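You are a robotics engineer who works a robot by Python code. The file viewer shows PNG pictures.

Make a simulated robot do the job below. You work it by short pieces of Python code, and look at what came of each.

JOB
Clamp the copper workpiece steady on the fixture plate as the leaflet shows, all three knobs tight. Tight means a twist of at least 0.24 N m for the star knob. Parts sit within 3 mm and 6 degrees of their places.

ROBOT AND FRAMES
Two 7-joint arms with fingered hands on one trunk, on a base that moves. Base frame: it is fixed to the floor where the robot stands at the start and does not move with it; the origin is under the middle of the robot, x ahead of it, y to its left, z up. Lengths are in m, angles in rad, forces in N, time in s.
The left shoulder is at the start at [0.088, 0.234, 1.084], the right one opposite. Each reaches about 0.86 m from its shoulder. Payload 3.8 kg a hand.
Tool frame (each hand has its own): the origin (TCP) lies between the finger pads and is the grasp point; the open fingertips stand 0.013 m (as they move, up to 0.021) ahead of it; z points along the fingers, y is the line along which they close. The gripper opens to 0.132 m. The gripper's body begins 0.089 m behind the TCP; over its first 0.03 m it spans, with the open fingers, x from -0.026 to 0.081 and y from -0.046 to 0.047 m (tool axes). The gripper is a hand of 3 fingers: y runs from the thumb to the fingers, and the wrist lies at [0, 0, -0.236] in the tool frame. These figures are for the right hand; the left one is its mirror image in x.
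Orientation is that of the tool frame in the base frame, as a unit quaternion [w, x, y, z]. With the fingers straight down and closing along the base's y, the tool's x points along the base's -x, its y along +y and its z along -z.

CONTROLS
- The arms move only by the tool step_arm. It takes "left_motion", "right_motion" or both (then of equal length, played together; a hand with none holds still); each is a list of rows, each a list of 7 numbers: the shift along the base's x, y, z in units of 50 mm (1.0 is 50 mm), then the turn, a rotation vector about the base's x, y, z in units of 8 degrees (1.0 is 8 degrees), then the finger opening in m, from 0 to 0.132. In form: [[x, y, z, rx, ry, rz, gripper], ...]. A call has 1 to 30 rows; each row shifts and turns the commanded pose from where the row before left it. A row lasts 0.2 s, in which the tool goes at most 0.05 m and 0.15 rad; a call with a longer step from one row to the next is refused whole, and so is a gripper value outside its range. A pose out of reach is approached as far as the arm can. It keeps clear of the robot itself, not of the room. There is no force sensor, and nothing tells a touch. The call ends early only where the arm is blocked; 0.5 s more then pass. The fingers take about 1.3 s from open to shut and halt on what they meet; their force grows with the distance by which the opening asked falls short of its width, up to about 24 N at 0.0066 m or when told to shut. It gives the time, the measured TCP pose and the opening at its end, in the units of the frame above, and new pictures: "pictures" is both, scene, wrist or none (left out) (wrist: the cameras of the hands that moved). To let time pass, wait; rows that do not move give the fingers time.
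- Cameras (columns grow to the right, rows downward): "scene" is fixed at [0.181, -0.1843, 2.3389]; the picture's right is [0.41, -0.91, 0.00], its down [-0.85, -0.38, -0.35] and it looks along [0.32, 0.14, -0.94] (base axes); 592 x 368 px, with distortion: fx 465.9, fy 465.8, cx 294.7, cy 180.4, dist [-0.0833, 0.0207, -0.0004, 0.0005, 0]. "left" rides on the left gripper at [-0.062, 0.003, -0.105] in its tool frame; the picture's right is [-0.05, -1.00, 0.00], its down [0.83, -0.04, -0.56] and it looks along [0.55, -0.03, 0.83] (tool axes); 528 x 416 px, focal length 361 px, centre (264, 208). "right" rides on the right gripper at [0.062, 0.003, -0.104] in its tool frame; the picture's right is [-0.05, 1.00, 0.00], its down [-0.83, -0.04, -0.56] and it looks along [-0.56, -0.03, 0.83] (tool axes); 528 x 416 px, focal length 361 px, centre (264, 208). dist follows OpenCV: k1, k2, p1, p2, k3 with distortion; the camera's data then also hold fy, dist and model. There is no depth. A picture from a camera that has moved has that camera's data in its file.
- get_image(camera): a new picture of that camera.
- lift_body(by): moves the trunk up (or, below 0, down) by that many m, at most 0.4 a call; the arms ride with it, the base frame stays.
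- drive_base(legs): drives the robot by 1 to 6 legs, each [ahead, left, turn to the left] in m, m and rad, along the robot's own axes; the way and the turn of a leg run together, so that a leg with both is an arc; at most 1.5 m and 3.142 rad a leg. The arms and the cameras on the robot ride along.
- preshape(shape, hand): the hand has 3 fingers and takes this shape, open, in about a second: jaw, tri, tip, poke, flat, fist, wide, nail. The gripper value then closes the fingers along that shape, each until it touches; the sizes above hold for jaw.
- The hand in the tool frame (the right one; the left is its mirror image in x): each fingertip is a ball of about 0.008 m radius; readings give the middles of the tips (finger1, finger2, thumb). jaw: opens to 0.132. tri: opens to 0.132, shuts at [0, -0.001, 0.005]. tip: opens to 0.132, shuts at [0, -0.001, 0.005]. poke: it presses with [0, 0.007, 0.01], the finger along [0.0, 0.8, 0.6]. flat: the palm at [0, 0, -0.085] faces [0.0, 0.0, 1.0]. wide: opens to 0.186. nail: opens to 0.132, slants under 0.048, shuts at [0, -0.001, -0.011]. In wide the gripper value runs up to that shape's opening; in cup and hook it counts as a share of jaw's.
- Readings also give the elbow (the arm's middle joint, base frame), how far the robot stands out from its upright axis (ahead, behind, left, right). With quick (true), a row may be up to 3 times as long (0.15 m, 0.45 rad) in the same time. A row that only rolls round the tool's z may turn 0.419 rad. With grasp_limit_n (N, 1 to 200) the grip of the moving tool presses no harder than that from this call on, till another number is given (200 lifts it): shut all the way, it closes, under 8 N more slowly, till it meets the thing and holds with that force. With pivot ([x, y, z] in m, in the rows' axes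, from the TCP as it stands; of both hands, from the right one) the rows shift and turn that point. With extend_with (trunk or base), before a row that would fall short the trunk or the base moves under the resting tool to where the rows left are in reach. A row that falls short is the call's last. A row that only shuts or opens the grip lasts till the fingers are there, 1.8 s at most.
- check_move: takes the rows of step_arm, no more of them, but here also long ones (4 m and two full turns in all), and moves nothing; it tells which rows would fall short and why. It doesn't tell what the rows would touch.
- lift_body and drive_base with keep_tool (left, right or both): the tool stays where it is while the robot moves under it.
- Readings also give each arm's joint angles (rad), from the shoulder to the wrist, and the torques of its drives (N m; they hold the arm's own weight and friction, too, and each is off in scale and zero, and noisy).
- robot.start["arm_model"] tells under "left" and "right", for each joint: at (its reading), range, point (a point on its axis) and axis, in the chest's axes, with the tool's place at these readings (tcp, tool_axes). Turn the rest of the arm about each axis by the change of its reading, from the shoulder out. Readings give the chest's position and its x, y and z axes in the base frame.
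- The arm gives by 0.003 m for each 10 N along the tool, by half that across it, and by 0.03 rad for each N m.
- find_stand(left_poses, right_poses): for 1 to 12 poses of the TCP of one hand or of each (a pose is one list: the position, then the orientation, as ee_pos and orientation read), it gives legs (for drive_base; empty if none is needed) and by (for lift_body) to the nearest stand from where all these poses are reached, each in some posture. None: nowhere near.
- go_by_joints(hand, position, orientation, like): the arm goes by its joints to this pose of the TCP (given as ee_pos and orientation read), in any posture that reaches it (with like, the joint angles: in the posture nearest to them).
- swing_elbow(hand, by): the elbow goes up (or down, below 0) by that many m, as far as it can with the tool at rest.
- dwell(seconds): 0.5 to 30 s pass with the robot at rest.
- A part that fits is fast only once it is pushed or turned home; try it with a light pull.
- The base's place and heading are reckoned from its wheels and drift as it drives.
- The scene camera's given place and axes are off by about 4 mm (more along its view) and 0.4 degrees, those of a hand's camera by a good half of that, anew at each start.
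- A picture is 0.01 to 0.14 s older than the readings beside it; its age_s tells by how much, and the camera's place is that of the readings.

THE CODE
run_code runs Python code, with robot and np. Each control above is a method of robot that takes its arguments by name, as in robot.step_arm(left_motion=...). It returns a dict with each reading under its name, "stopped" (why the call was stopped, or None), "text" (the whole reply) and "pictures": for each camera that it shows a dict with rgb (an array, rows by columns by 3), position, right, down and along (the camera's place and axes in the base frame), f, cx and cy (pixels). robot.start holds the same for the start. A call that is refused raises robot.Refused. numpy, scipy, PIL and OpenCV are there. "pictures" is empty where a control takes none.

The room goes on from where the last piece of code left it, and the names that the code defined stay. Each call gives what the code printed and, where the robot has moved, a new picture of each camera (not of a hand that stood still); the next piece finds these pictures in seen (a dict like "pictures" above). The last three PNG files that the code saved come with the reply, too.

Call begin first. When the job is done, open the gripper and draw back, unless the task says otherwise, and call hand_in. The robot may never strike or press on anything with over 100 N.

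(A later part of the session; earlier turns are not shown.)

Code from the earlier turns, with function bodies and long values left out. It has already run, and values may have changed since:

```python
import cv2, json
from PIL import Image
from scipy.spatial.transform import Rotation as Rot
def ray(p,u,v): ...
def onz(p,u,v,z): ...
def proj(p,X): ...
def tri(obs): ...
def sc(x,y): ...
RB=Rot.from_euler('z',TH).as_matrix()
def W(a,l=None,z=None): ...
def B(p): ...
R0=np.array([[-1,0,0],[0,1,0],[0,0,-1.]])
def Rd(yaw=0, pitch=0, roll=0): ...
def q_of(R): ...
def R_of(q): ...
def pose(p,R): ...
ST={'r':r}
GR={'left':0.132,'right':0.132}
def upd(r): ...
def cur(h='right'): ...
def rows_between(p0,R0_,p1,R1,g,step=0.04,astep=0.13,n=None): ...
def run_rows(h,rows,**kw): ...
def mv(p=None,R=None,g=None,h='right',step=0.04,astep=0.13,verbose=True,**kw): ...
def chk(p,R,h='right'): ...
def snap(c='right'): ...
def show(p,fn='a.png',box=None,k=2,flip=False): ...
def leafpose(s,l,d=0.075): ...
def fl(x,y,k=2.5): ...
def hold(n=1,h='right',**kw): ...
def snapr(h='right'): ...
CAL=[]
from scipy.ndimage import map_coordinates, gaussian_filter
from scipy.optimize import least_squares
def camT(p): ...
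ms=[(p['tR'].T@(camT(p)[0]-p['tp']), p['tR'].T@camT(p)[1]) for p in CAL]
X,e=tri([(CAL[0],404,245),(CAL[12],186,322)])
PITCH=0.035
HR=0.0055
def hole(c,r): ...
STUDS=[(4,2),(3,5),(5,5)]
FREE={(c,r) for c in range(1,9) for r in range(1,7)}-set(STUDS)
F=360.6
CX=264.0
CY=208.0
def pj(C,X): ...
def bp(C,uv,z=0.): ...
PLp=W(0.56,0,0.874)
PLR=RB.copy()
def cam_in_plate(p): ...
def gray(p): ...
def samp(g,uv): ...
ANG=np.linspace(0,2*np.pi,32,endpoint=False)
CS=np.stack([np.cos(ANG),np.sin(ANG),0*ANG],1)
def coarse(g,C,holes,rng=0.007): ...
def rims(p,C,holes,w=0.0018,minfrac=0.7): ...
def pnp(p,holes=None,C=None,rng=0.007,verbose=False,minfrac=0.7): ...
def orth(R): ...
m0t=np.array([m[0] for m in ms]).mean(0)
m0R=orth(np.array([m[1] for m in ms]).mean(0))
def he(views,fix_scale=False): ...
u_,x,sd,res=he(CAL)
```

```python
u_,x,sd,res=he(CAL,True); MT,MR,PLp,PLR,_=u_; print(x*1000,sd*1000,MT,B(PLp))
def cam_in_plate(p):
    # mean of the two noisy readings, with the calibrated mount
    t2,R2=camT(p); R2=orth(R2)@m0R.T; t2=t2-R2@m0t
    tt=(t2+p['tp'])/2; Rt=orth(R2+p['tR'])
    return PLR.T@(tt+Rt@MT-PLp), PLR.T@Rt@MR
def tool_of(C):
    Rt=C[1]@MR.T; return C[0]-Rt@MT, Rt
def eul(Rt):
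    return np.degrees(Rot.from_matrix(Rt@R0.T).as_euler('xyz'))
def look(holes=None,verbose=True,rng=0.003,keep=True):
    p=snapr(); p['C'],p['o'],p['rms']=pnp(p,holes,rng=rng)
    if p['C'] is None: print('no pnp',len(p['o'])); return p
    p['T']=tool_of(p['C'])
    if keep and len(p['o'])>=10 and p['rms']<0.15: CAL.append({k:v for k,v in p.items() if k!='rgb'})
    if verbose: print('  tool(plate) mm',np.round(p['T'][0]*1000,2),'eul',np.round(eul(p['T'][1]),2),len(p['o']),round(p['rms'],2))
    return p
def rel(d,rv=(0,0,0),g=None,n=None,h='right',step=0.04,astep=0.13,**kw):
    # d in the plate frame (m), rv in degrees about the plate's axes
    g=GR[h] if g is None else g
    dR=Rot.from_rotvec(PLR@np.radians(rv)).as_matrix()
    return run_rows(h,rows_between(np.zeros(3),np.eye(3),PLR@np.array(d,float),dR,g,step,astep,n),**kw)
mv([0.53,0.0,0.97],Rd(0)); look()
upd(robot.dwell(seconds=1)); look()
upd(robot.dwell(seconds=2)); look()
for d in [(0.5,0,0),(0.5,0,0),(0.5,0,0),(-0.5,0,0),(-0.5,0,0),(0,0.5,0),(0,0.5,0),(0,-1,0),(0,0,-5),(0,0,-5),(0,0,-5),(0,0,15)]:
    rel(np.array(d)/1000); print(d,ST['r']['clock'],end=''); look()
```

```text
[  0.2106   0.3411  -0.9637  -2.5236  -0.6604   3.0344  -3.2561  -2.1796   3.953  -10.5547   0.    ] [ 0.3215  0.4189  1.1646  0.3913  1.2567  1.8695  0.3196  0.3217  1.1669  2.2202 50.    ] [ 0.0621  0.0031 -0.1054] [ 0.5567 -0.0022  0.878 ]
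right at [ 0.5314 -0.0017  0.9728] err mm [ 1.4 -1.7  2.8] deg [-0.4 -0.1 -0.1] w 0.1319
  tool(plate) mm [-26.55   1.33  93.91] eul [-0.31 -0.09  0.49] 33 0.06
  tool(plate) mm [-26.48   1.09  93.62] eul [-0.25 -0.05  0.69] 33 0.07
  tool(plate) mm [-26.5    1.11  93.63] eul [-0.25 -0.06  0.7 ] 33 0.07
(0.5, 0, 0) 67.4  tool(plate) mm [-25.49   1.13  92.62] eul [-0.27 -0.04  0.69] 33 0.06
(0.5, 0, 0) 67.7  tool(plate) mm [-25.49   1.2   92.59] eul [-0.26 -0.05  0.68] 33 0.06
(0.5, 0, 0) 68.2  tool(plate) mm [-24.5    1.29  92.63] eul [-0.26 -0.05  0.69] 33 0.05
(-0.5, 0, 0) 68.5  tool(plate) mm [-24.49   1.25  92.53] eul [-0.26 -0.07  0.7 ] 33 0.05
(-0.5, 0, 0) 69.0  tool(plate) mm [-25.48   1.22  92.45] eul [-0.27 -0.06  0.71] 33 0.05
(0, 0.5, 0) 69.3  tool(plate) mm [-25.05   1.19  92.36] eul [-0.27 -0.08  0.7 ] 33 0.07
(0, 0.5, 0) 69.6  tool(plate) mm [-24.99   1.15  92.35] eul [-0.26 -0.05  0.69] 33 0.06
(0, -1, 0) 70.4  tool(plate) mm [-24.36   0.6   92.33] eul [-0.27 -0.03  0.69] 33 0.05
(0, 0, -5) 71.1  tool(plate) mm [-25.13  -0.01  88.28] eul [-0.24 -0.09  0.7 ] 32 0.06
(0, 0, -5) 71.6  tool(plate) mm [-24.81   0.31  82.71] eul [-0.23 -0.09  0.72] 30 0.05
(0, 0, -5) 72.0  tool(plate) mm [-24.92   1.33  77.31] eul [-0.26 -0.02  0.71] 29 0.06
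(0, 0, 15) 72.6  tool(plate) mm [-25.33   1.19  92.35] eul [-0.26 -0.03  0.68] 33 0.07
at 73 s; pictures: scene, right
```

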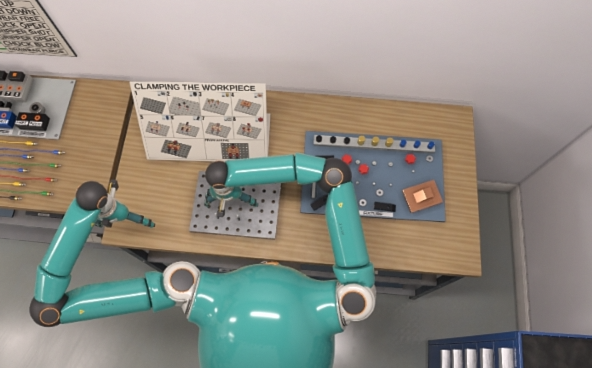

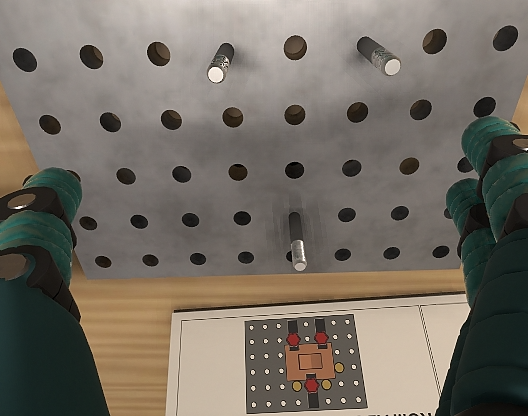

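```python
def Pw(p): return PLp+PLR@np.array(p,float)
def wP(p): return PLR.T@(np.array(p,float)-PLp)
def Rp(yaw=0,pitch=0,roll=0):
    return Rot.from_euler('z',yaw,degrees=True).as_matrix()@Rot.from_euler('y',-pitch,degrees=True).as_matrix()@Rot.from_euler('x',roll,degrees=True).as_matrix()@R0
def meas(h='right'):
    p,R=cur(h); return wP(p),PLR.T@R
CMD={h:meas(h) for h in('left','right')}
def send(h,rows,**kw):
    # rows in base axes; keeps my copy of the commanded pose
    r=run_rows(h,rows,**kw)
    if r['stopped']: CMD[h]=meas(h); return r
    p,R=CMD[h]
    for w in rows:
        p=p+PLR.T@np.array(w[:3])*0.05; R=Rot.from_rotvec(PLR.T@np.array(w[3:6])*np.radians(8)).as_matrix()@R
    CMD[h]=(p,R); return r
def prow(p0,Ra,p1,Rb,g,step=0.04,astep=0.13,n=None):
    return rows_between(PLR@p0,PLR@Ra,PLR@np.array(p1,float),PLR@Rb,g,step,astep,n)
def status(h='right',tag=''):
    m=meas(h); c=CMD[h]
    print(tag,h[0],'at',np.round(m[0]*1000,1),'eul',np.round(eul(m[1]),1),'dev',np.round((m[0]-c[0])*1000,1),np.round(np.degrees(Rot.from_matrix(m[1]@c[1].T).as_rotvec()),1),'w',round(ST['r'][h+'_gripper_width']*1000,1),'q7',ST['r'][h+'_joint angles'][6])
def go(p=None,R=None,g=None,h='right',step=0.04,astep=0.13,n=None,free=True,verbose=True,**kw):
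    p0,Ra=CMD[h]
    p=p0 if p is None else np.array(p,float); R=Ra if R is None else R; g=GR[h] if g is None else g
    r=send(h,prow(p0,Ra,p,R,g,step,astep,n),**kw)
    if verbose: status(h)
    if free and not r['stopped']:
        m=meas(h); c=CMD[h]
        CMD[h]=(c[0]+0.2*(m[0]-c[0]),Rot.from_rotvec(0.2*Rot.from_matrix(m[1]@c[1].T).as_rotvec()).as_matrix()@c[1])
    return r
def by(d=(0,0,0),rv=(0,0,0),h='right',free=False,**kw):
    p0,Ra=CMD[h]
    return go(p0+np.array(d,float),Rot.from_rotvec(np.radians(rv)).as_matrix()@Ra,h=h,free=free,**kw)
def can(p,R,h='right'):
    p0,Ra=CMD[h]; rows=prow(p0,Ra,p,R,GR[h])
    if len(rows)>30: rows=prow(p0,Ra,p,R,GR[h],n=30)
    t=robot.check_move(**{h+'_motion':rows})['text'].split('\n')[0]; print(t); return t.startswith('every')
def shot(h='right'):
    p=snapr(h); p['C']=cam_in_plate(p); p['T']=tool_of(p['C']); return p
go([-0.03,0,0.13],Rp())
TV=[]
for t,o in [([0.20,-0.30,0.11],(0,0,0)),([0.20,-0.44,0.11],(0,0,0)),([0.19,-0.58,0.11],(0,0,0)),([0.20,-0.54,0.11],(-90,0,0)),([0.22,-0.40,0.11],(-90,0,0)),([0.22,-0.24,0.11],(-90,0,0))]:
    if can(t,Rp(*o)):
        go(t,Rp(*o)); upd(robot.dwell(seconds=0.5)); TV.append(shot())
def mont(ps,fn='a.png',nc=3,k=1,box=None):
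    ims=[(p['rgb'] if isinstance(p,dict) else p) for p in ps]
    if box: ims=[i[box[1]:box[3],box[0]:box[2]] for i in ims]
    while len(ims)%nc: ims.append(ims[0]*0)
    show(np.vstack([np.hstack(ims[i:i+nc]) for i in range(0,len(ims),nc)]),fn,k=k)
mont(TV)
```

```text
r at [-30.7  -0.6 129.4] eul [ 0.2 -0.2  0.2] dev [-0.7 -0.6 -0.6] [ 0.2 -0.2  0.2] w 131.9 q7 0.134
every row is in reach
 r at [ 199.9 -298.3  109.3] eul [ 0.1 -0.   0.3] dev [-0.1  1.7 -0.7] [ 0.1 -0.   0.3] w 131.9 q7 -0.696
every row is in reach
 r at [ 196.9 -438.6  109.4] eul [ 0.2 -0.2  0.3] dev [-3.1  1.4 -0.6] [ 0.2 -0.2  0.3] w 131.9 q7 -0.956
every row is in reach
 r at [ 189.3 -581.7  110.4] eul [ 0.2  0.1 -0.3] dev [-0.7 -1.7  0.4] [ 0.2  0.1 -0.3] w 131.9 q7 -1.311
every row is in reach
 r at [ 199.5 -539.4  107.8] eul [ -0.1  -0.2 -90.3] dev [-0.5  0.6 -2.2] [-0.2  0.1 -0.3] w 131.9 q7 0.356
every row is in reach
 r at [ 217.  -400.9  112.3] eul [ -0.1  -0.3 -90. ] dev [-3.  -0.9  2.3] [-0.3  0.1  0. ] w 131.9 q7 0.637
every row is in reach
 r at [ 219.9 -236.6  105.9] eul [  0.2   0.1 -90. ] dev [-0.1  3.4 -4.1] [ 0.1 -0.2  0. ] w 131.9 q7 0.876
at 87 s; pictures: scene, right, a.png
```

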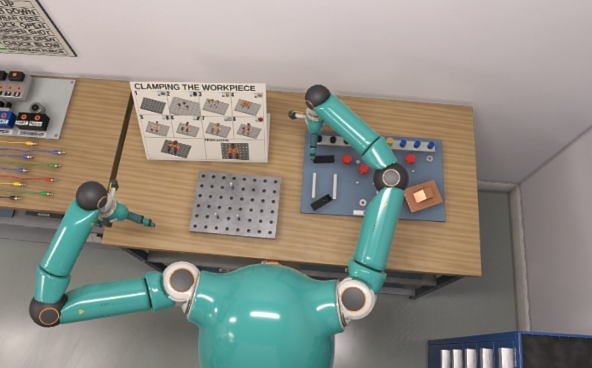

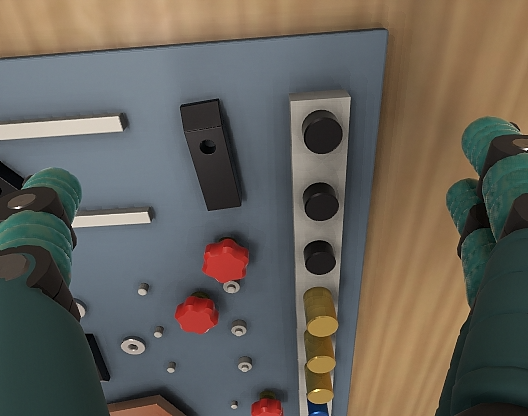

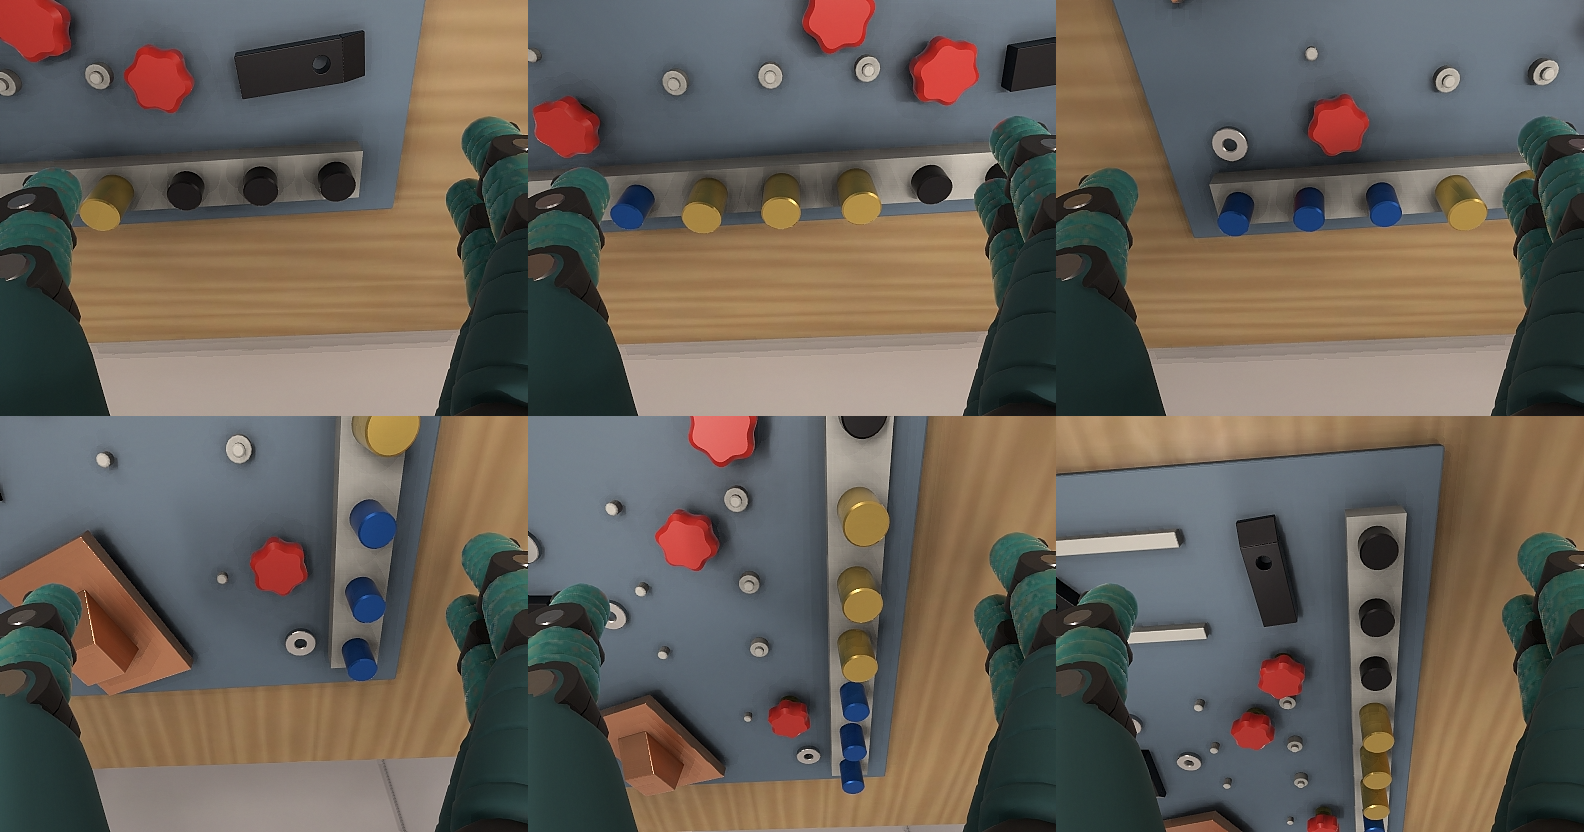

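```python
from scipy.spatial import ConvexHull
from scipy.ndimage import gaussian_filter1d
A96=np.linspace(0,2*np.pi,72,endpoint=False); CS96=np.stack([np.cos(A96),np.sin(A96),0*A96],1)
def cyl(x,y,z0,z1,r,tx=0,ty=0,ch=0.0007):
    pts=np.vstack([CS96*(r-ch)+[0,0,z0],CS96*r+[0,0,z0+ch],CS96*r+[0,0,z1-ch],CS96*(r-ch)+[0,0,z1]])
    zm=np.array([0,0,z0])
    return (pts-zm)@Rot.from_rotvec([tx,ty,0]).as_matrix().T+zm+[x,y,0]
def hull(uv): 
    return uv[ConvexHull(uv).vertices]
def resample(H,ds=2.0):
    Hc=np.vstack([H,H[:1]]); seg=np.diff(Hc,axis=0); L=np.linalg.norm(seg,axis=1); s=np.r_[0,np.cumsum(L)]
    t=np.arange(0,s[-1],ds); i=np.clip(np.searchsorted(s,t,'right')-1,0,len(L)-1)
    pts=Hc[i]+seg[i]*((t-s[i])/L[i])[:,None]; n=np.stack([seg[i,1],-seg[i,0]],1)/L[i][:,None]
    return pts,n
def sdist(H,pts):
    seg=np.roll(H,-1,0)-H; n=np.stack([seg[:,1],-seg[:,0]],1)/np.linalg.norm(seg,axis=1)[:,None]
    return ((pts[:,None]-H[None])*n[None]).sum(2).max(1)
def fingermask(p):
    im=cv2.GaussianBlur(p['rgb'],(0,0),0.8).astype(float); r,g,b=im[...,0],im[...,1],im[...,2]
    m=((g>r*1.35+2)&(g>b*0.85)).astype(np.uint8)
    m=cv2.morphologyEx(m,cv2.MORPH_OPEN,np.ones((3,3),np.uint8))
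    m=cv2.morphologyEx(m,cv2.MORPH_CLOSE,np.ones((15,15),np.uint8))
    return cv2.dilate(m,np.ones((7,7),np.uint8))>0
def edges(p,pts,n,w,thr=3,mask=None,feat=None):
    im=p['rgb'].astype(float) if feat is None else feat(p)[...,None]
    s=np.arange(-w-1.5,w+1.51,0.25); uv=pts[:,None]+n[:,None]*s[None,:,None]
    I=np.stack([samp(im[...,c],uv) for c in range(im.shape[2])],-1)
    d=gaussian_filter1d(I,3,axis=1,order=1)*4
    d=np.linalg.norm(d,axis=2) if feat is None else np.maximum(-d[...,0],0)
    d[:,:6]=0;d[:,-6:]=0
    k=d.argmax(1); i=np.arange(len(pts)); kk=np.clip(k,1,len(s)-2); a,b,c=d[i,kk-1],d[i,kk],d[i,kk+1]
    off=np.interp(kk+np.clip(0.5*(a-c)/(a-2*b+c-1e-9),-1,1),np.arange(len(s)),s)
    e=pts+n*off[:,None]
    ok=(b>thr)&(k>6)&(k<len(s)-7)&(e[:,0]>2)&(e[:,0]<525)&(e[:,1]>2)&(e[:,1]<413)
    if mask is not None:
        ei=np.clip(np.round(e).astype(int),0,[527,415]); ok&=~mask[ei[:,1],ei[:,0]]
    return e[ok]
def fit(views,model,x0,prior,ws=(6,4,2.5,1.5),feat=None,Ck='C',thr=3):
    x0=np.array(x0,float); x=x0.copy(); prior=np.array(prior,float)
    for p in views:
        if 'fm' not in p: p['fm']=fingermask(p)
    for w in ws:
        E=[edges(p,*resample(hull(pj(p[Ck],model(x)))),w,thr=thr,mask=p['fm'],feat=feat) for p in views]
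        def f(y):
            xx=x0+y*prior; M=model(xx)
            return np.r_[np.concatenate([sdist(hull(pj(p[Ck],M)),e) for p,e in zip(views,E)]),y*0.5]
        s=least_squares(f,(x-x0)/prior,loss='soft_l1' if w>3 else 'cauchy',f_scale=0.5,diff_step=None); x=x0+s.x*prior
    return x,E,np.median(np.abs(s.fun[:-len(x)]))
def overlay(p,curves=(),pts=(),center=None,half=60,k=4,box=None):
    if box is None:
        c=np.round(center).astype(int); box=(c[0]-half,c[1]-half,c[0]+half,c[1]+half)
    im=np.array(Image.fromarray(p['rgb']).crop(box).resize(((box[2]-box[0])*k,(box[3]-box[1])*k),Image.BICUBIC))
    tr=lambda u:np.round(((np.array(u)-box[:2]+0.5)*k-0.5)*8).astype(np.int32)
    cols=[(0,255,0),(255,0,255),(0,255,255),(255,255,0)]
    for i,c in enumerate(curves): cv2.polylines(im,[tr(c)],True,cols[i%4],1,cv2.LINE_AA,3)
    for e in pts:
        for u in np.atleast_2d(e): cv2.circle(im,tuple(int(v) for v in tr(u)),10,(255,60,0),-1,cv2.LINE_AA,3)
    return im
for n,obs in dict(k1=[(0,337,185),(5,323,134)],k3=[(0,184,193),(5,319,260)],y1=[(1,333,208),(4,338,107)],y3=[(1,175,216),(4,331,253)],b1=[(2,329,212),(3,377,115)],b3=[(2,176,221),(3,362,251)],rackc=[(0,362,152),(5,290,99)],washer=[(2,173,145),(3,299,226)],trayc=[(0,391,207),(5,386,30)]).items():
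    A=np.zeros((3,3));b=np.zeros(3)
    for i,u_,v_ in obs:
        o=TV[i]['C'][0]; d=bp(TV[i]['C'],[u_,v_])-o; d/=np.linalg.norm(d); M=np.eye(3)-np.outer(d,d);A+=M;b+=M@o
    print(n,np.linalg.solve(A,b)*1000)
```

```text
k1 [ 253.4164 -255.638    19.0271]
k3 [ 254.5146 -352.0786   17.7382]
y1 [ 256.5659 -400.2653   35.8779]
y3 [ 256.7206 -495.4503   38.1018]
b1 [ 257.6271 -544.5374   30.1969]
b3 [ 260.5255 -641.9442   26.2947]
rackc [ 236.3855 -238.7436    7.6969]
washer [ 220.6344 -642.0223   -4.5707]
trayc [ 290.737 -208.26    -8.774]
at 87 s; pictures: none, as the robot has not moved
```

```python
PEG={}
ims=[]
for i,(n,vs) in enumerate([('k1',[0,5]),('k2',[0,5]),('k3',[0,1,5]),('y1',[1,4]),('y2',[1,4]),('y3',[1,2,4]),('b1',[1,2,3]),('b2',[2,3]),('b3',[2,3])]):
    x0=[0.2535+i*0.0008,-0.2555-i*0.0482,0.004,{'k':0.018,'y':0.037,'b':0.029}[n[0]],{'k':0.011,'y':0.0115,'b':0.0095}[n[0]]]
    V=[TV[j] for j in vs]
    x,E,m=fit(V,lambda x:cyl(*x),x0,[0.003,0.003,0.003,0.003,0.002]); PEG[n]=x
    print(n,np.round(x*1000,2),round(m,2))
    for p,e in list(zip(V,E))[:2]:
        H=hull(pj(p['C'],cyl(*x))); ims.append(overlay(p,[H],[e],H.mean(0),half=42,k=3))
mont(ims,nc=6)
```

```text
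k1 [ 252.81 -255.66    7.49   22.11   10.78] 0.36
k2 [ 253.6  -303.57    7.34   22.13   10.69] 0.43
k3 [ 255.82 -352.26    6.37   21.08   10.8 ] 0.18
y1 [ 255.81 -400.34    7.23   37.26   11.82] 0.46
y2 [ 256.84 -448.58    6.57   37.2    11.66] 0.48
y3 [ 257.27 -496.3     7.7    38.3    11.67] 0.28
b1 [ 257.87 -544.42    8.46   32.96    9.76] 0.33
b2 [ 258.36 -592.45    5.98   30.57    9.86] 0.16
b3 [ 259.06 -640.34    6.13   30.96    9.75] 0.15
at 87 s; pictures: a.png
```

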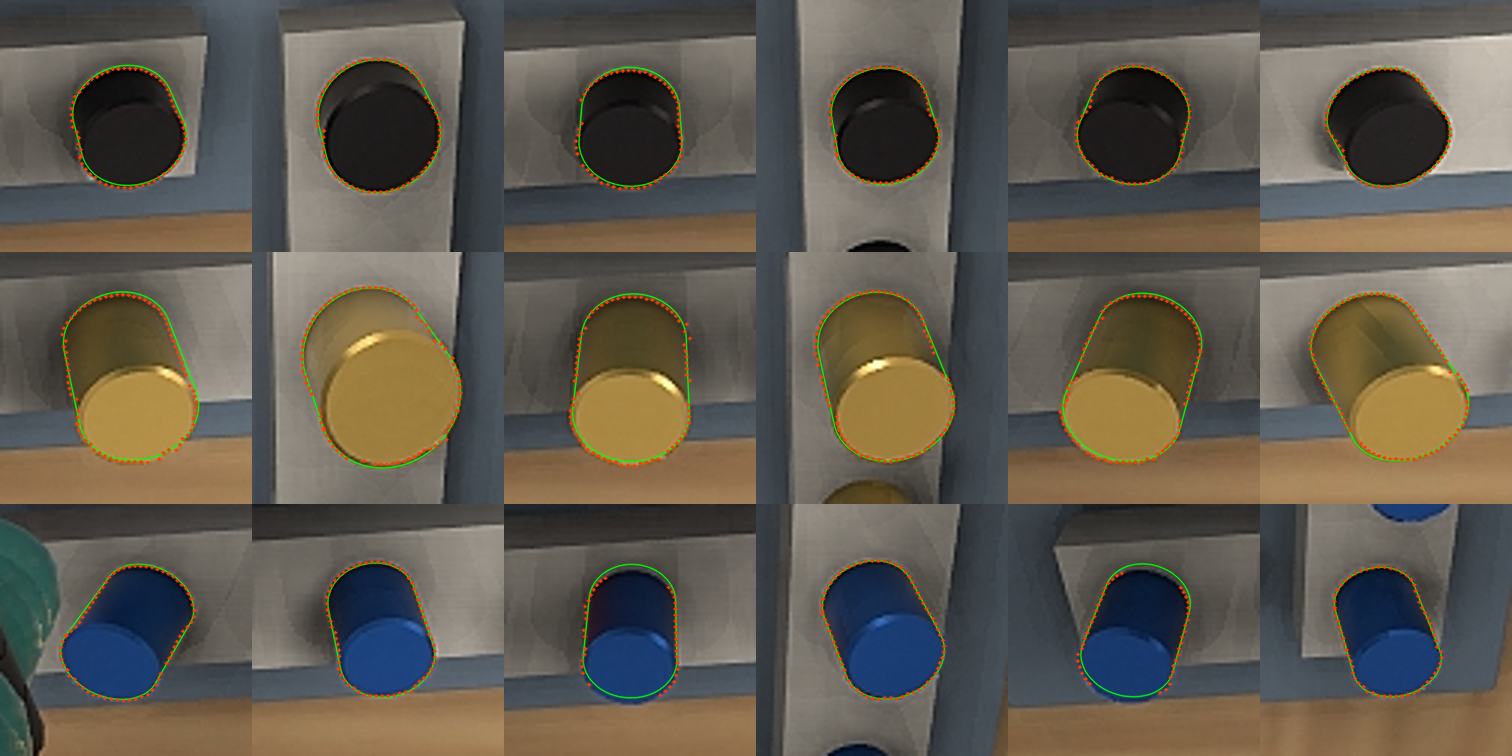

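```python
go([0.22,-0.255,0.11],Rp(-90))
def grip(g,h='right',**kw):
    r=send(h,[[0,0,0,0,0,0,float(g)]],**kw); return r
def tips(h='right'): return np.round(np.array(ST['r'][h+'_fingertips'])*1000,1).tolist()
FS=[]
for sh in ('jaw','tri','tip','nail'):
    upd(robot.preshape(shape=sh,hand='right'))
    for g in (0.05,0.035,0.02):
        grip(g); print(sh,g,ST['r']['right_gripper_width'],tips())
    FS.append(shot())
mont(FS,nc=2,k=1.4)
upd(robot.preshape(shape='jaw',hand='right')); GR['right']=0.132
```

```text
r at [ 220.7 -255.   107.1] eul [  0.3   0.2 -90. ] dev [ 0.7  0.  -2.9] [ 0.2 -0.3  0. ] w 131.9 q7 0.859
jaw 0.05 0.0442 [[11.8, 27.4, 4.5], [-11.7, 27.3, 4.5], [-0.3, -30.4, 3.8]]
jaw 0.035 0.034 [[12.1, 25.3, 5.1], [-11.5, 24.6, 5.5], [0.4, -24.2, 4.6]]
jaw 0.02 0.0205 [[11.3, 17.5, 5.4], [-11.9, 16.3, 5.7], [-0.1, -17.2, 2.6]]
tri 0.05 0.0488 [[11.9, 31.0, 5.1], [-11.9, 31.2, 4.7], [-0.1, -33.8, 4.1]]
tri 0.035 0.034 [[12.0, 24.2, 4.8], [-12.3, 25.3, 3.6], [0.0, -26.0, 4.0]]
tri 0.02 0.0201 [[11.9, 16.8, 5.6], [-12.0, 17.2, 4.6], [0.6, -17.0, 2.9]]
tip 0.05 0.0495 [[12.3, 31.7, 5.2], [-11.6, 32.2, 5.1], [0.3, -34.8, 5.0]]
tip 0.035 0.0325 [[11.9, 23.8, 4.6], [-11.8, 23.9, 4.6], [0.4, -24.8, 3.4]]
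tip 0.02 0.0187 [[12.7, 17.6, 5.9], [-11.3, 17.8, 5.6], [1.1, -18.6, 3.8]]
nail 0.05 0.0501 [[11.8, 31.4, -10.1], [-11.9, 32.2, -11.0], [0.0, -33.7, -10.1]]
nail 0.035 0.0339 [[12.1, 22.7, -12.1], [-11.5, 23.7, -11.5], [0.5, -24.0, -13.2]]
nail 0.02 0.0196 [[12.2, 17.8, -11.4], [-12.0, 16.3, -12.0], [0.5, -18.2, -13.0]]
at 110 s; pictures: scene, right, a.png
```

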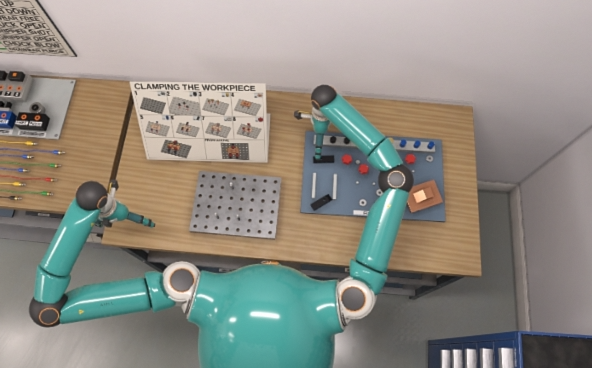

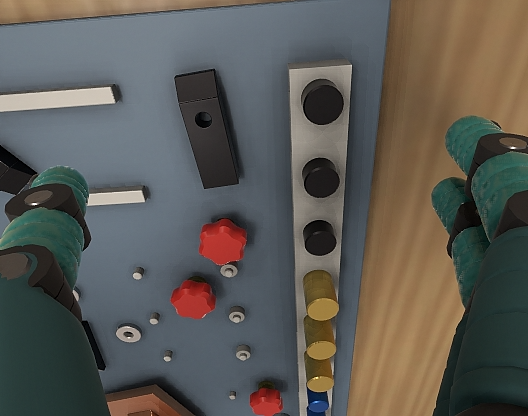

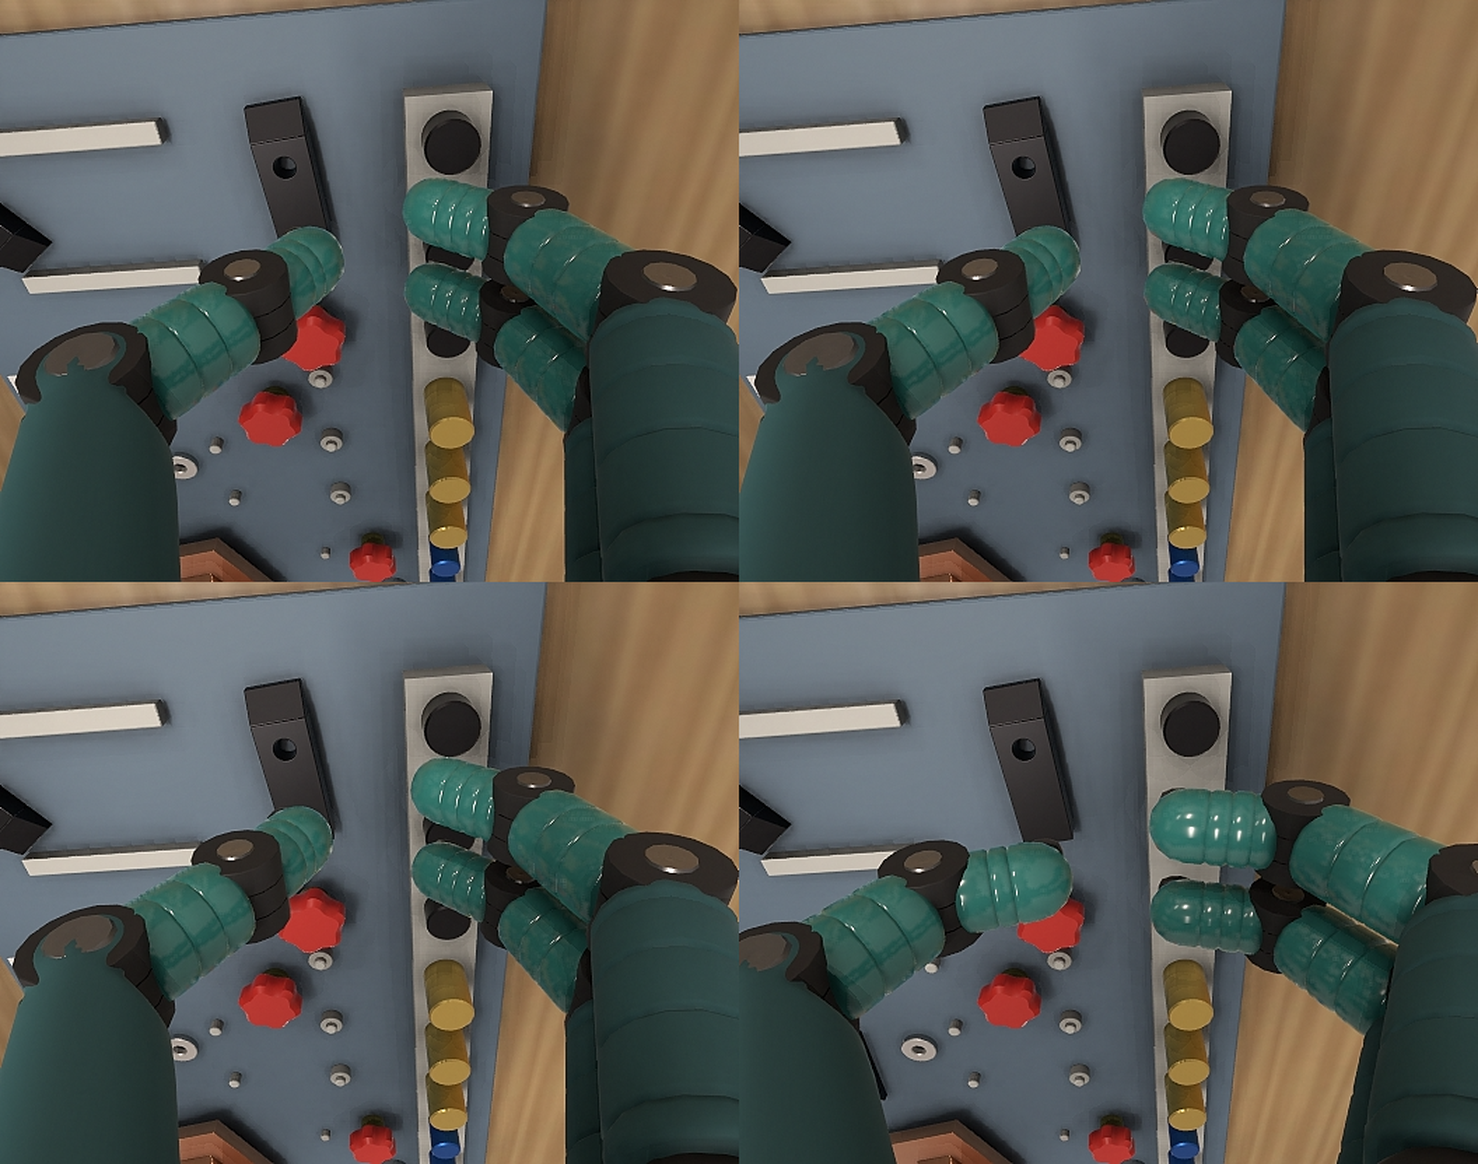

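```python
DIM={'k':(0.011,0.015),'y':(0.012,0.030),'b':(0.010,0.025)}
ZR=0.0075
def locate_peg(p,n,xy,z0=ZR,ws=(7,5,3,1.5),fn='a.png',pri=0.003):
    r_,h_=DIM[n[0]]
    x,E,m=fit([p],lambda x:cyl(x[0],x[1],z0+x[2],z0+x[2]+h_,r_-0.0001),[xy[0],xy[1],0],[pri,pri,0.0004],ws=ws)
    H=hull(pj(p['C'],cyl(x[0],x[1],z0+x[2],z0+x[2]+h_,r_-0.0001)))
    im=overlay(p,[H],E,H.mean(0),half=70,k=4)
    if fn: show(im,fn,k=1)
    rel_=p['T'][1].T@(np.array([x[0],x[1],z0+x[2]])-p['T'][0])
    print(n,'at',np.round(x*1000,1),'med',round(m,2),len(E[0]),'base in tool',np.round(rel_*1000,1))
    return x,rel_
def settle(t=0.5): upd(robot.dwell(seconds=t))
PXY={n:np.array([0.2535+0.0007*i,-0.2556-0.0481*i]) for i,n in enumerate(['k1','k2','k3','y1','y2','y3','b1','b2','b3'])}
Rg=Rp(-90)
t=np.r_[PXY['k1'],0.045]-Rg@[0,0.0017,0]
go(t,Rg,g=0.046); settle(); status()
p=shot(); x,rl=locate_peg(p,'k1',PXY['k1'])
```

```text
r at [ 251.4 -256.9   44.7] eul [ -0.1   0.2 -90. ] dev [-0.4 -1.3 -0.3] [0.2 0.1 0. ] w 91.8 q7 0.77
 r at [ 251.3 -256.7   45. ] eul [ -0.    0.3 -90. ] dev [-0.4 -0.8  0.1] [0.2 0.  0. ] w 54.0 q7 0.771
k1 at [ 252.6 -257.1   -1.6] med 0.11 92 base in tool [-0.6  0.8 38.7]
at 112 s; pictures: scene, right, a.png
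```

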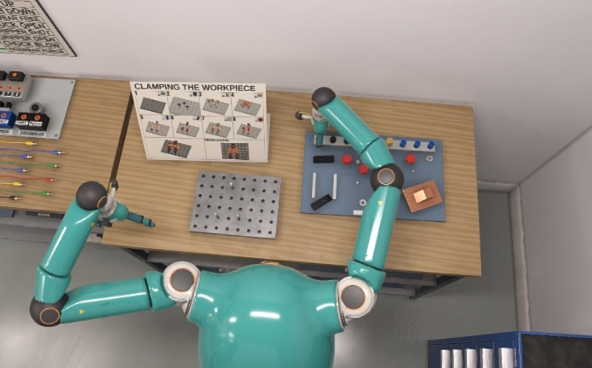

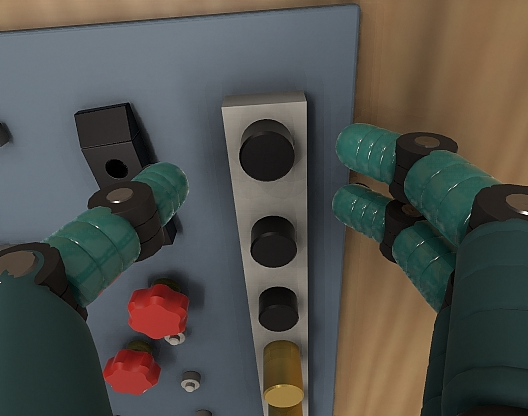

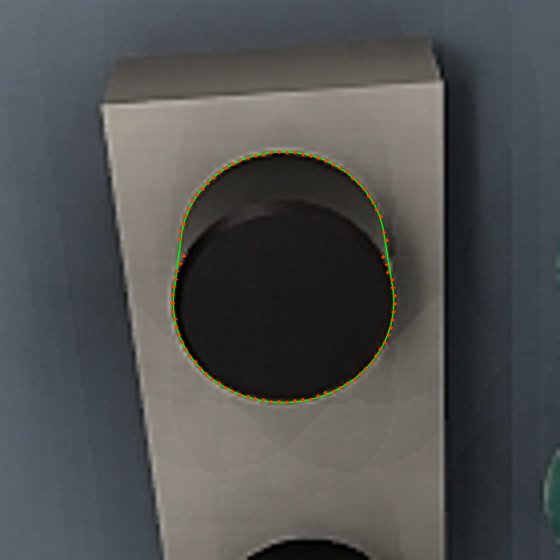

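```python
def locate_peg(p,n,xy,z0=ZR,ws=(7,5,3,1.5),fn='a.png',pri=0.003):
    r_,h_=DIM[n[0]]
    M=lambda x:cyl(x[0],x[1],z0,z0+h_,x[2])
    x,E,m=fit([p],M,[xy[0],xy[1],r_-0.0002],[pri,pri,0.0002],ws=ws)
    H=hull(pj(p['C'],M(x)))
    p['ov']=overlay(p,[H],E,H.mean(0),half=70,k=4)
    if fn: show(p['ov'],fn,k=1)
    rel_=p['T'][1].T@(np.array([x[0],x[1],z0])-p['T'][0])
    print(n,'at',np.round(x*1000,1),'med',round(m,2),len(E[0]),'base in tool',np.round(rel_*1000,1))
    return x,rel_
x,rl=locate_peg(p,'k1',PXY['k1'])
d=p['T'][1]@(rl-[0,0.0017,0.0145]); print(d)
by(d,step=0.01); settle(); status()
p=shot(); x,rl=locate_peg(p,'k1',x[:2])
```

```text
k1 at [ 252.6 -256.4   10.7] med 0.14 92 base in tool [ 0.1  0.8 37.1]
[-0.0009  0.0002 -0.0226]
 r at [ 250.7 -256.4   22.5] eul [ -0.    0.3 -90. ] dev [-0.1 -0.7  0.2] [0.2 0.  0. ] w 45.4 q7 0.787
 r at [ 250.7 -256.5   22.8] eul [ -0.    0.3 -90. ] dev [-0.1 -0.8  0.5] [0.2 0.  0. ] w 45.4 q7 0.787
k1 at [ 253.1 -256.8   10.8] med 0.24 106 base in tool [-1.1  1.6 15.5]
at 113 s; pictures: scene, right, a.png
```

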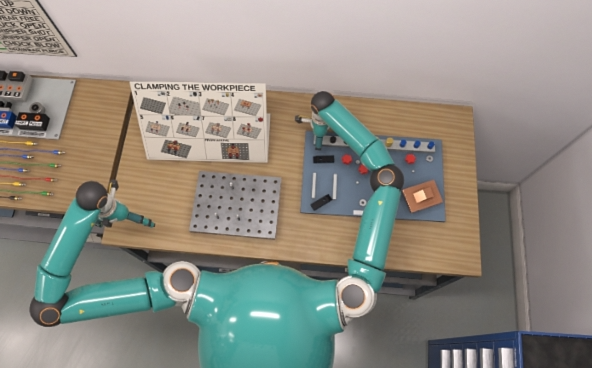

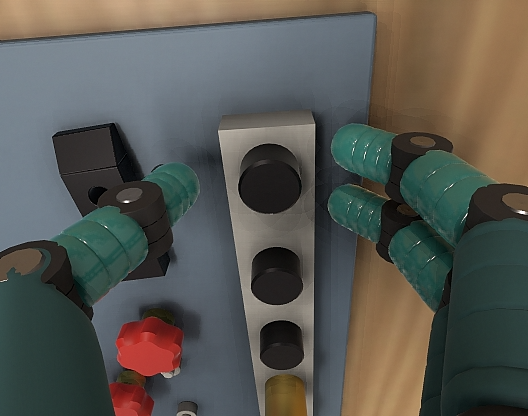

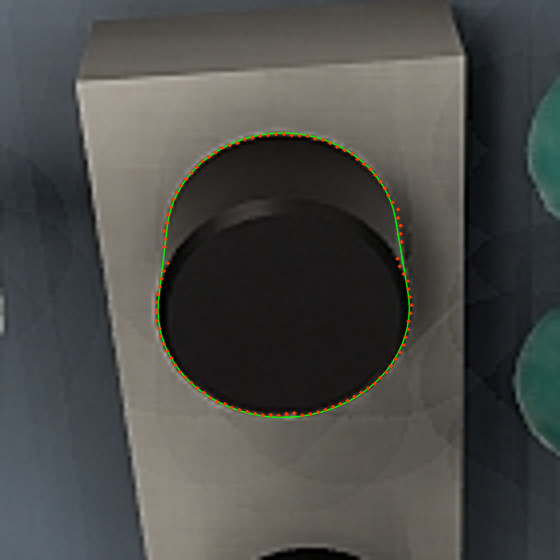

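```python
by([0,-0.0007,-0.0007]); settle()
p0=shot(); locate_peg(p0,'k1',x[:2],fn=None)
r=grip(0.0,grasp_limit_n=12); hold(2); status(); print(tips())
p1=shot()
by([0,0,0.008],step=0.004); p2=shot()
by([0,0,0.03],step=0.006); settle(); p3=shot(); print(tips())
mont([p0,p1,p2,p3],nc=2,k=3,box=(160,90,400,270))
```

```text
r at [ 250.9 -256.7   22.6] eul [ -0.    0.3 -90. ] dev [ 0.  -0.4  1. ] [0.2 0.  0. ] w 45.4 q7 0.785
k1 at [ 252.9 -256.4   10.7] med 0.2 106 base in tool [ 0.7  1.5 14.2]
 r at [ 250.6 -256.8   22.8] eul [ -0.    0.3 -90. ] dev [-0.2 -0.4  1.2] [0.2 0.  0. ] w 15.4 q7 0.785
[[11.6, 16.2, 5.2], [-12.3, 13.5, 4.1], [0.2, -13.5, 3.2]]
 r at [ 251.3 -255.5   31.4] eul [ -0.    0.3 -90. ] dev [0.5 0.8 1.8] [0.2 0.  0. ] w 15.5 q7 0.782
 r at [ 251.7 -257.1   59.8] eul [ -0.    0.3 -90. ] dev [ 0.9 -0.8  0.2] [0.2 0.  0. ] w 15.6 q7 0.763
[[11.6, 16.2, 5.2], [-12.3, 13.5, 4.1], [0.2, -13.5, 3.2]]
at 120 s; pictures: scene, right, a.png
```

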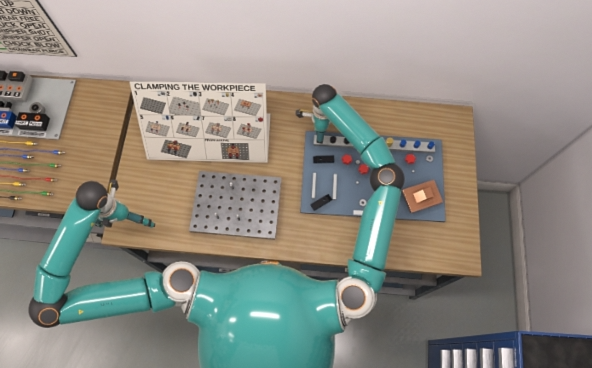

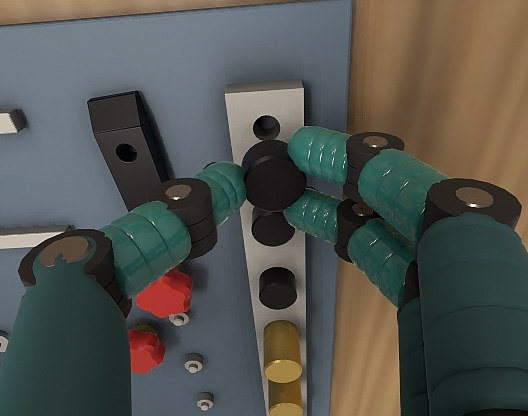

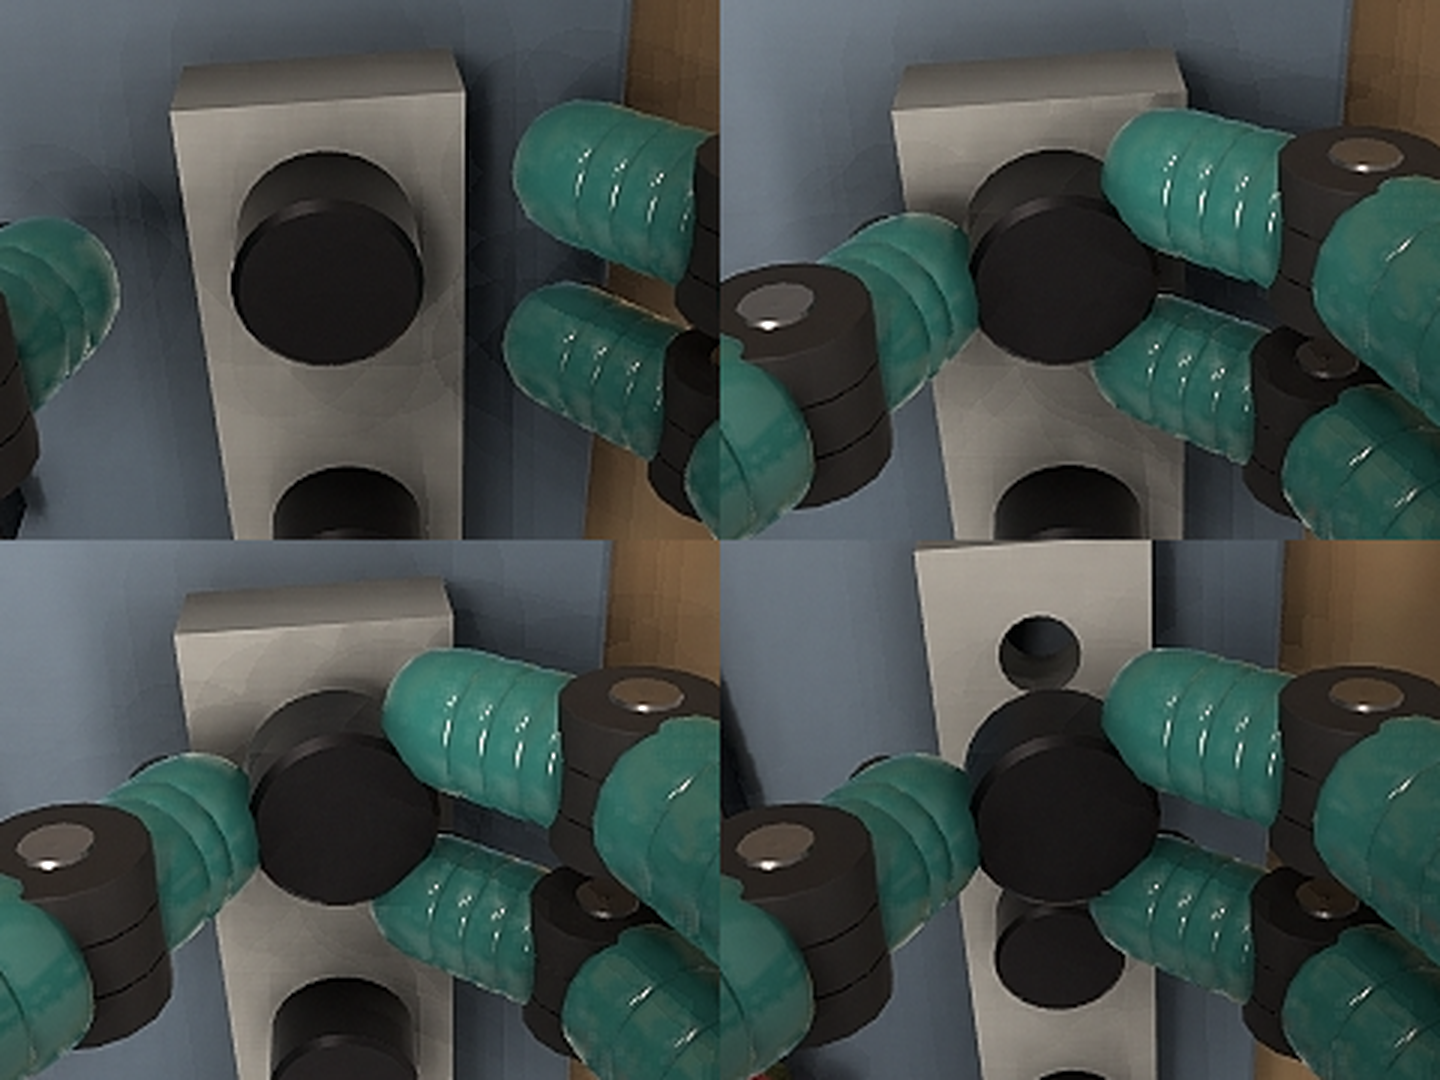

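```python
V=[p for p in CAL if 'rgb' in p]
STUD={}
ims=[]
for s_ in STUDS:
    h_=hole(*s_)
    M=lambda x:cyl(h_[0]+x[0],h_[1]+x[1],0.02,x[2],x[3],ch=0.001)
    best=None
    for z in (0.045,0.05,0.055):
        x,E,m=fit([V[i] for i in (1,2,3,5,7,11,12)],M,[0,0,z,0.004],[0.0005,0.0005,0.005,0.0005],ws=(4,2.5,1.5))
        print(s_,z,np.round(x*1000,2),round(m,2))
    for i in (1,5,7,12):
        H=hull(pj(V[i]['C'],M(x))); ims.append(overlay(V[i],[H],[],H.mean(0),half=40,k=4))
mont(ims,nc=4)
go([0.22,-0.255,0.11])
go(np.r_[hole(4,3)[:2],0.11],Rp(0))
```

```text
(4, 2) 0.045 [-0.09 -0.2  43.75  3.89] 0.3
(4, 2) 0.05 [-0.05 -0.15 48.49  3.86] 0.28
(4, 2) 0.055 [-0.06 -0.19 55.9   3.88] 0.33
(3, 5) 0.045 [-0.02 -0.08 47.58  3.94] 0.17
(3, 5) 0.05 [-0.03 -0.08 47.59  3.94] 0.18
(3, 5) 0.055 [-0.02 -0.12 54.54  3.91] 0.19
(5, 5) 0.045 [-0.04  0.03 47.81  3.92] 0.23
(5, 5) 0.05 [-0.04  0.03 47.81  3.92] 0.23
(5, 5) 0.055 [-0.    0.   53.4   3.93] 0.18
 r at [ 221.1 -255.1  109.9] eul [  0.    0.2 -90. ] dev [ 1.1 -0.1 -0.1] [ 0.1 -0.1  0. ] w 15.6 q7 0.852
 r at [ 20.5  17.7 111.1] eul [ 0.2 -0.  -0.1] dev [3.  0.2 1.1] [ 0.2 -0.  -0.1] w 15.5 q7 0.014
at 124 s; pictures: scene, right, a.png
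```

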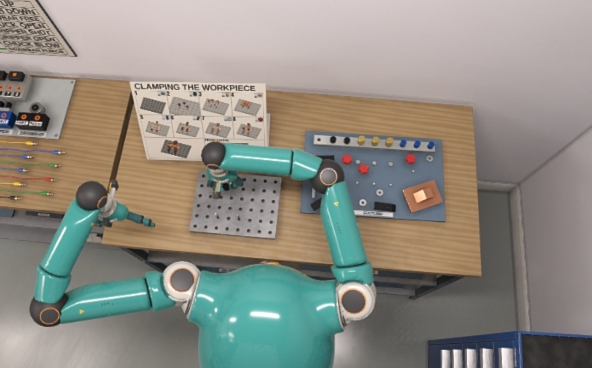

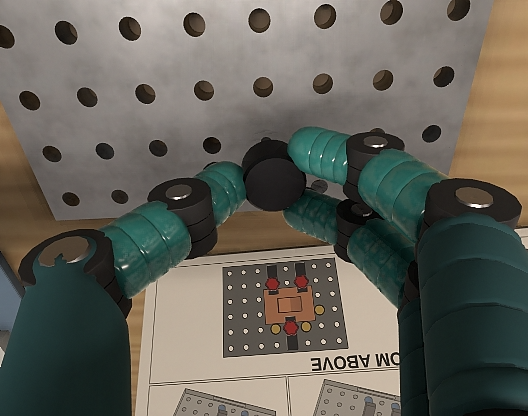

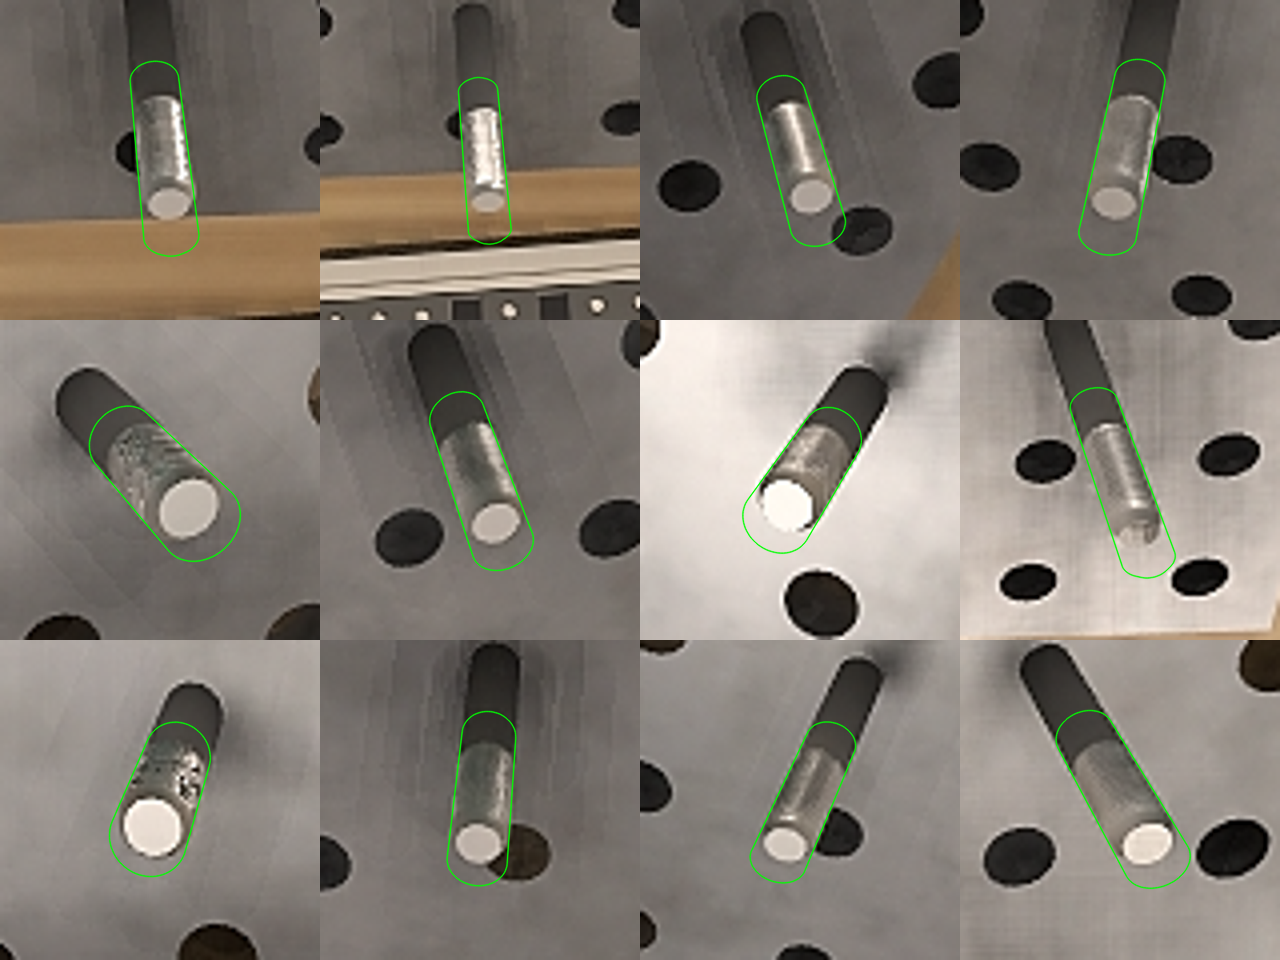

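```python
def CH(): return (R0@MT,R0@MR)     # camera in the hand frame H (tool turned so that z is up)
def handR(p): return p['T'][1]@R0
def inhand(p,n,x0,tilt=False,fn='a.png',ws=(5,3,2,1.5),zs=0.0003):
    r_,h_=DIM[n[0]]; p['H']=CH()
    M=lambda x:cyl(x[0],x[1],x[2],x[2]+h_,x[3],x[4],x[5])
    tt=0.05 if tilt else 1e-5
    x,E,m=fit([p],M,[x0[0],x0[1],x0[2],r_-0.0002,0,0],[0.003,0.003,zs,0.00015,tt,tt],ws=ws,Ck='H')
    H=hull(pj(p['H'],M(x))); p['ov']=overlay(p,[H],E,H.mean(0),half=70,k=4)
    if fn: show(p['ov'],fn,k=1)
    print('  in hand',np.round(x[:4]*1000,2),'tilt',np.round(np.degrees(x[4:]),1),'med',round(m,2),len(E[0]))
    return x
ph=np.array([-0.0007,0.0026,-0.0147])
go(hole(4,3)+[0,0,0.025]-ph,Rp(0),step=0.02); settle()
p=look()
x=inhand(p,'k',ph,tilt=True); x=inhand(p,'k',ph)
print('base',(p['T'][0]+handR(p)@x[:3]-hole(4,3))*1000)
```

```text
r at [18.1 16.8 39.3] eul [ 0.2 -0.  -0.2] dev [-0.1  1.9 -0.4] [ 0.2 -0.  -0.2] w 15.5 q7 0.065
  tool(plate) mm [17.74 15.66 39.4 ] eul [ 0.24  0.   -0.16] 11 0.06
  in hand [ -0.52   2.15 -14.73  10.76] tilt [-5.1 -0.6] med 0.16 50
  in hand [ -0.71   3.   -14.73  10.89] tilt [-0.  0.] med 0.36 43
base [-0.4666  1.2284 24.677 ]
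at 125 s; pictures: scene, right, a.png
```

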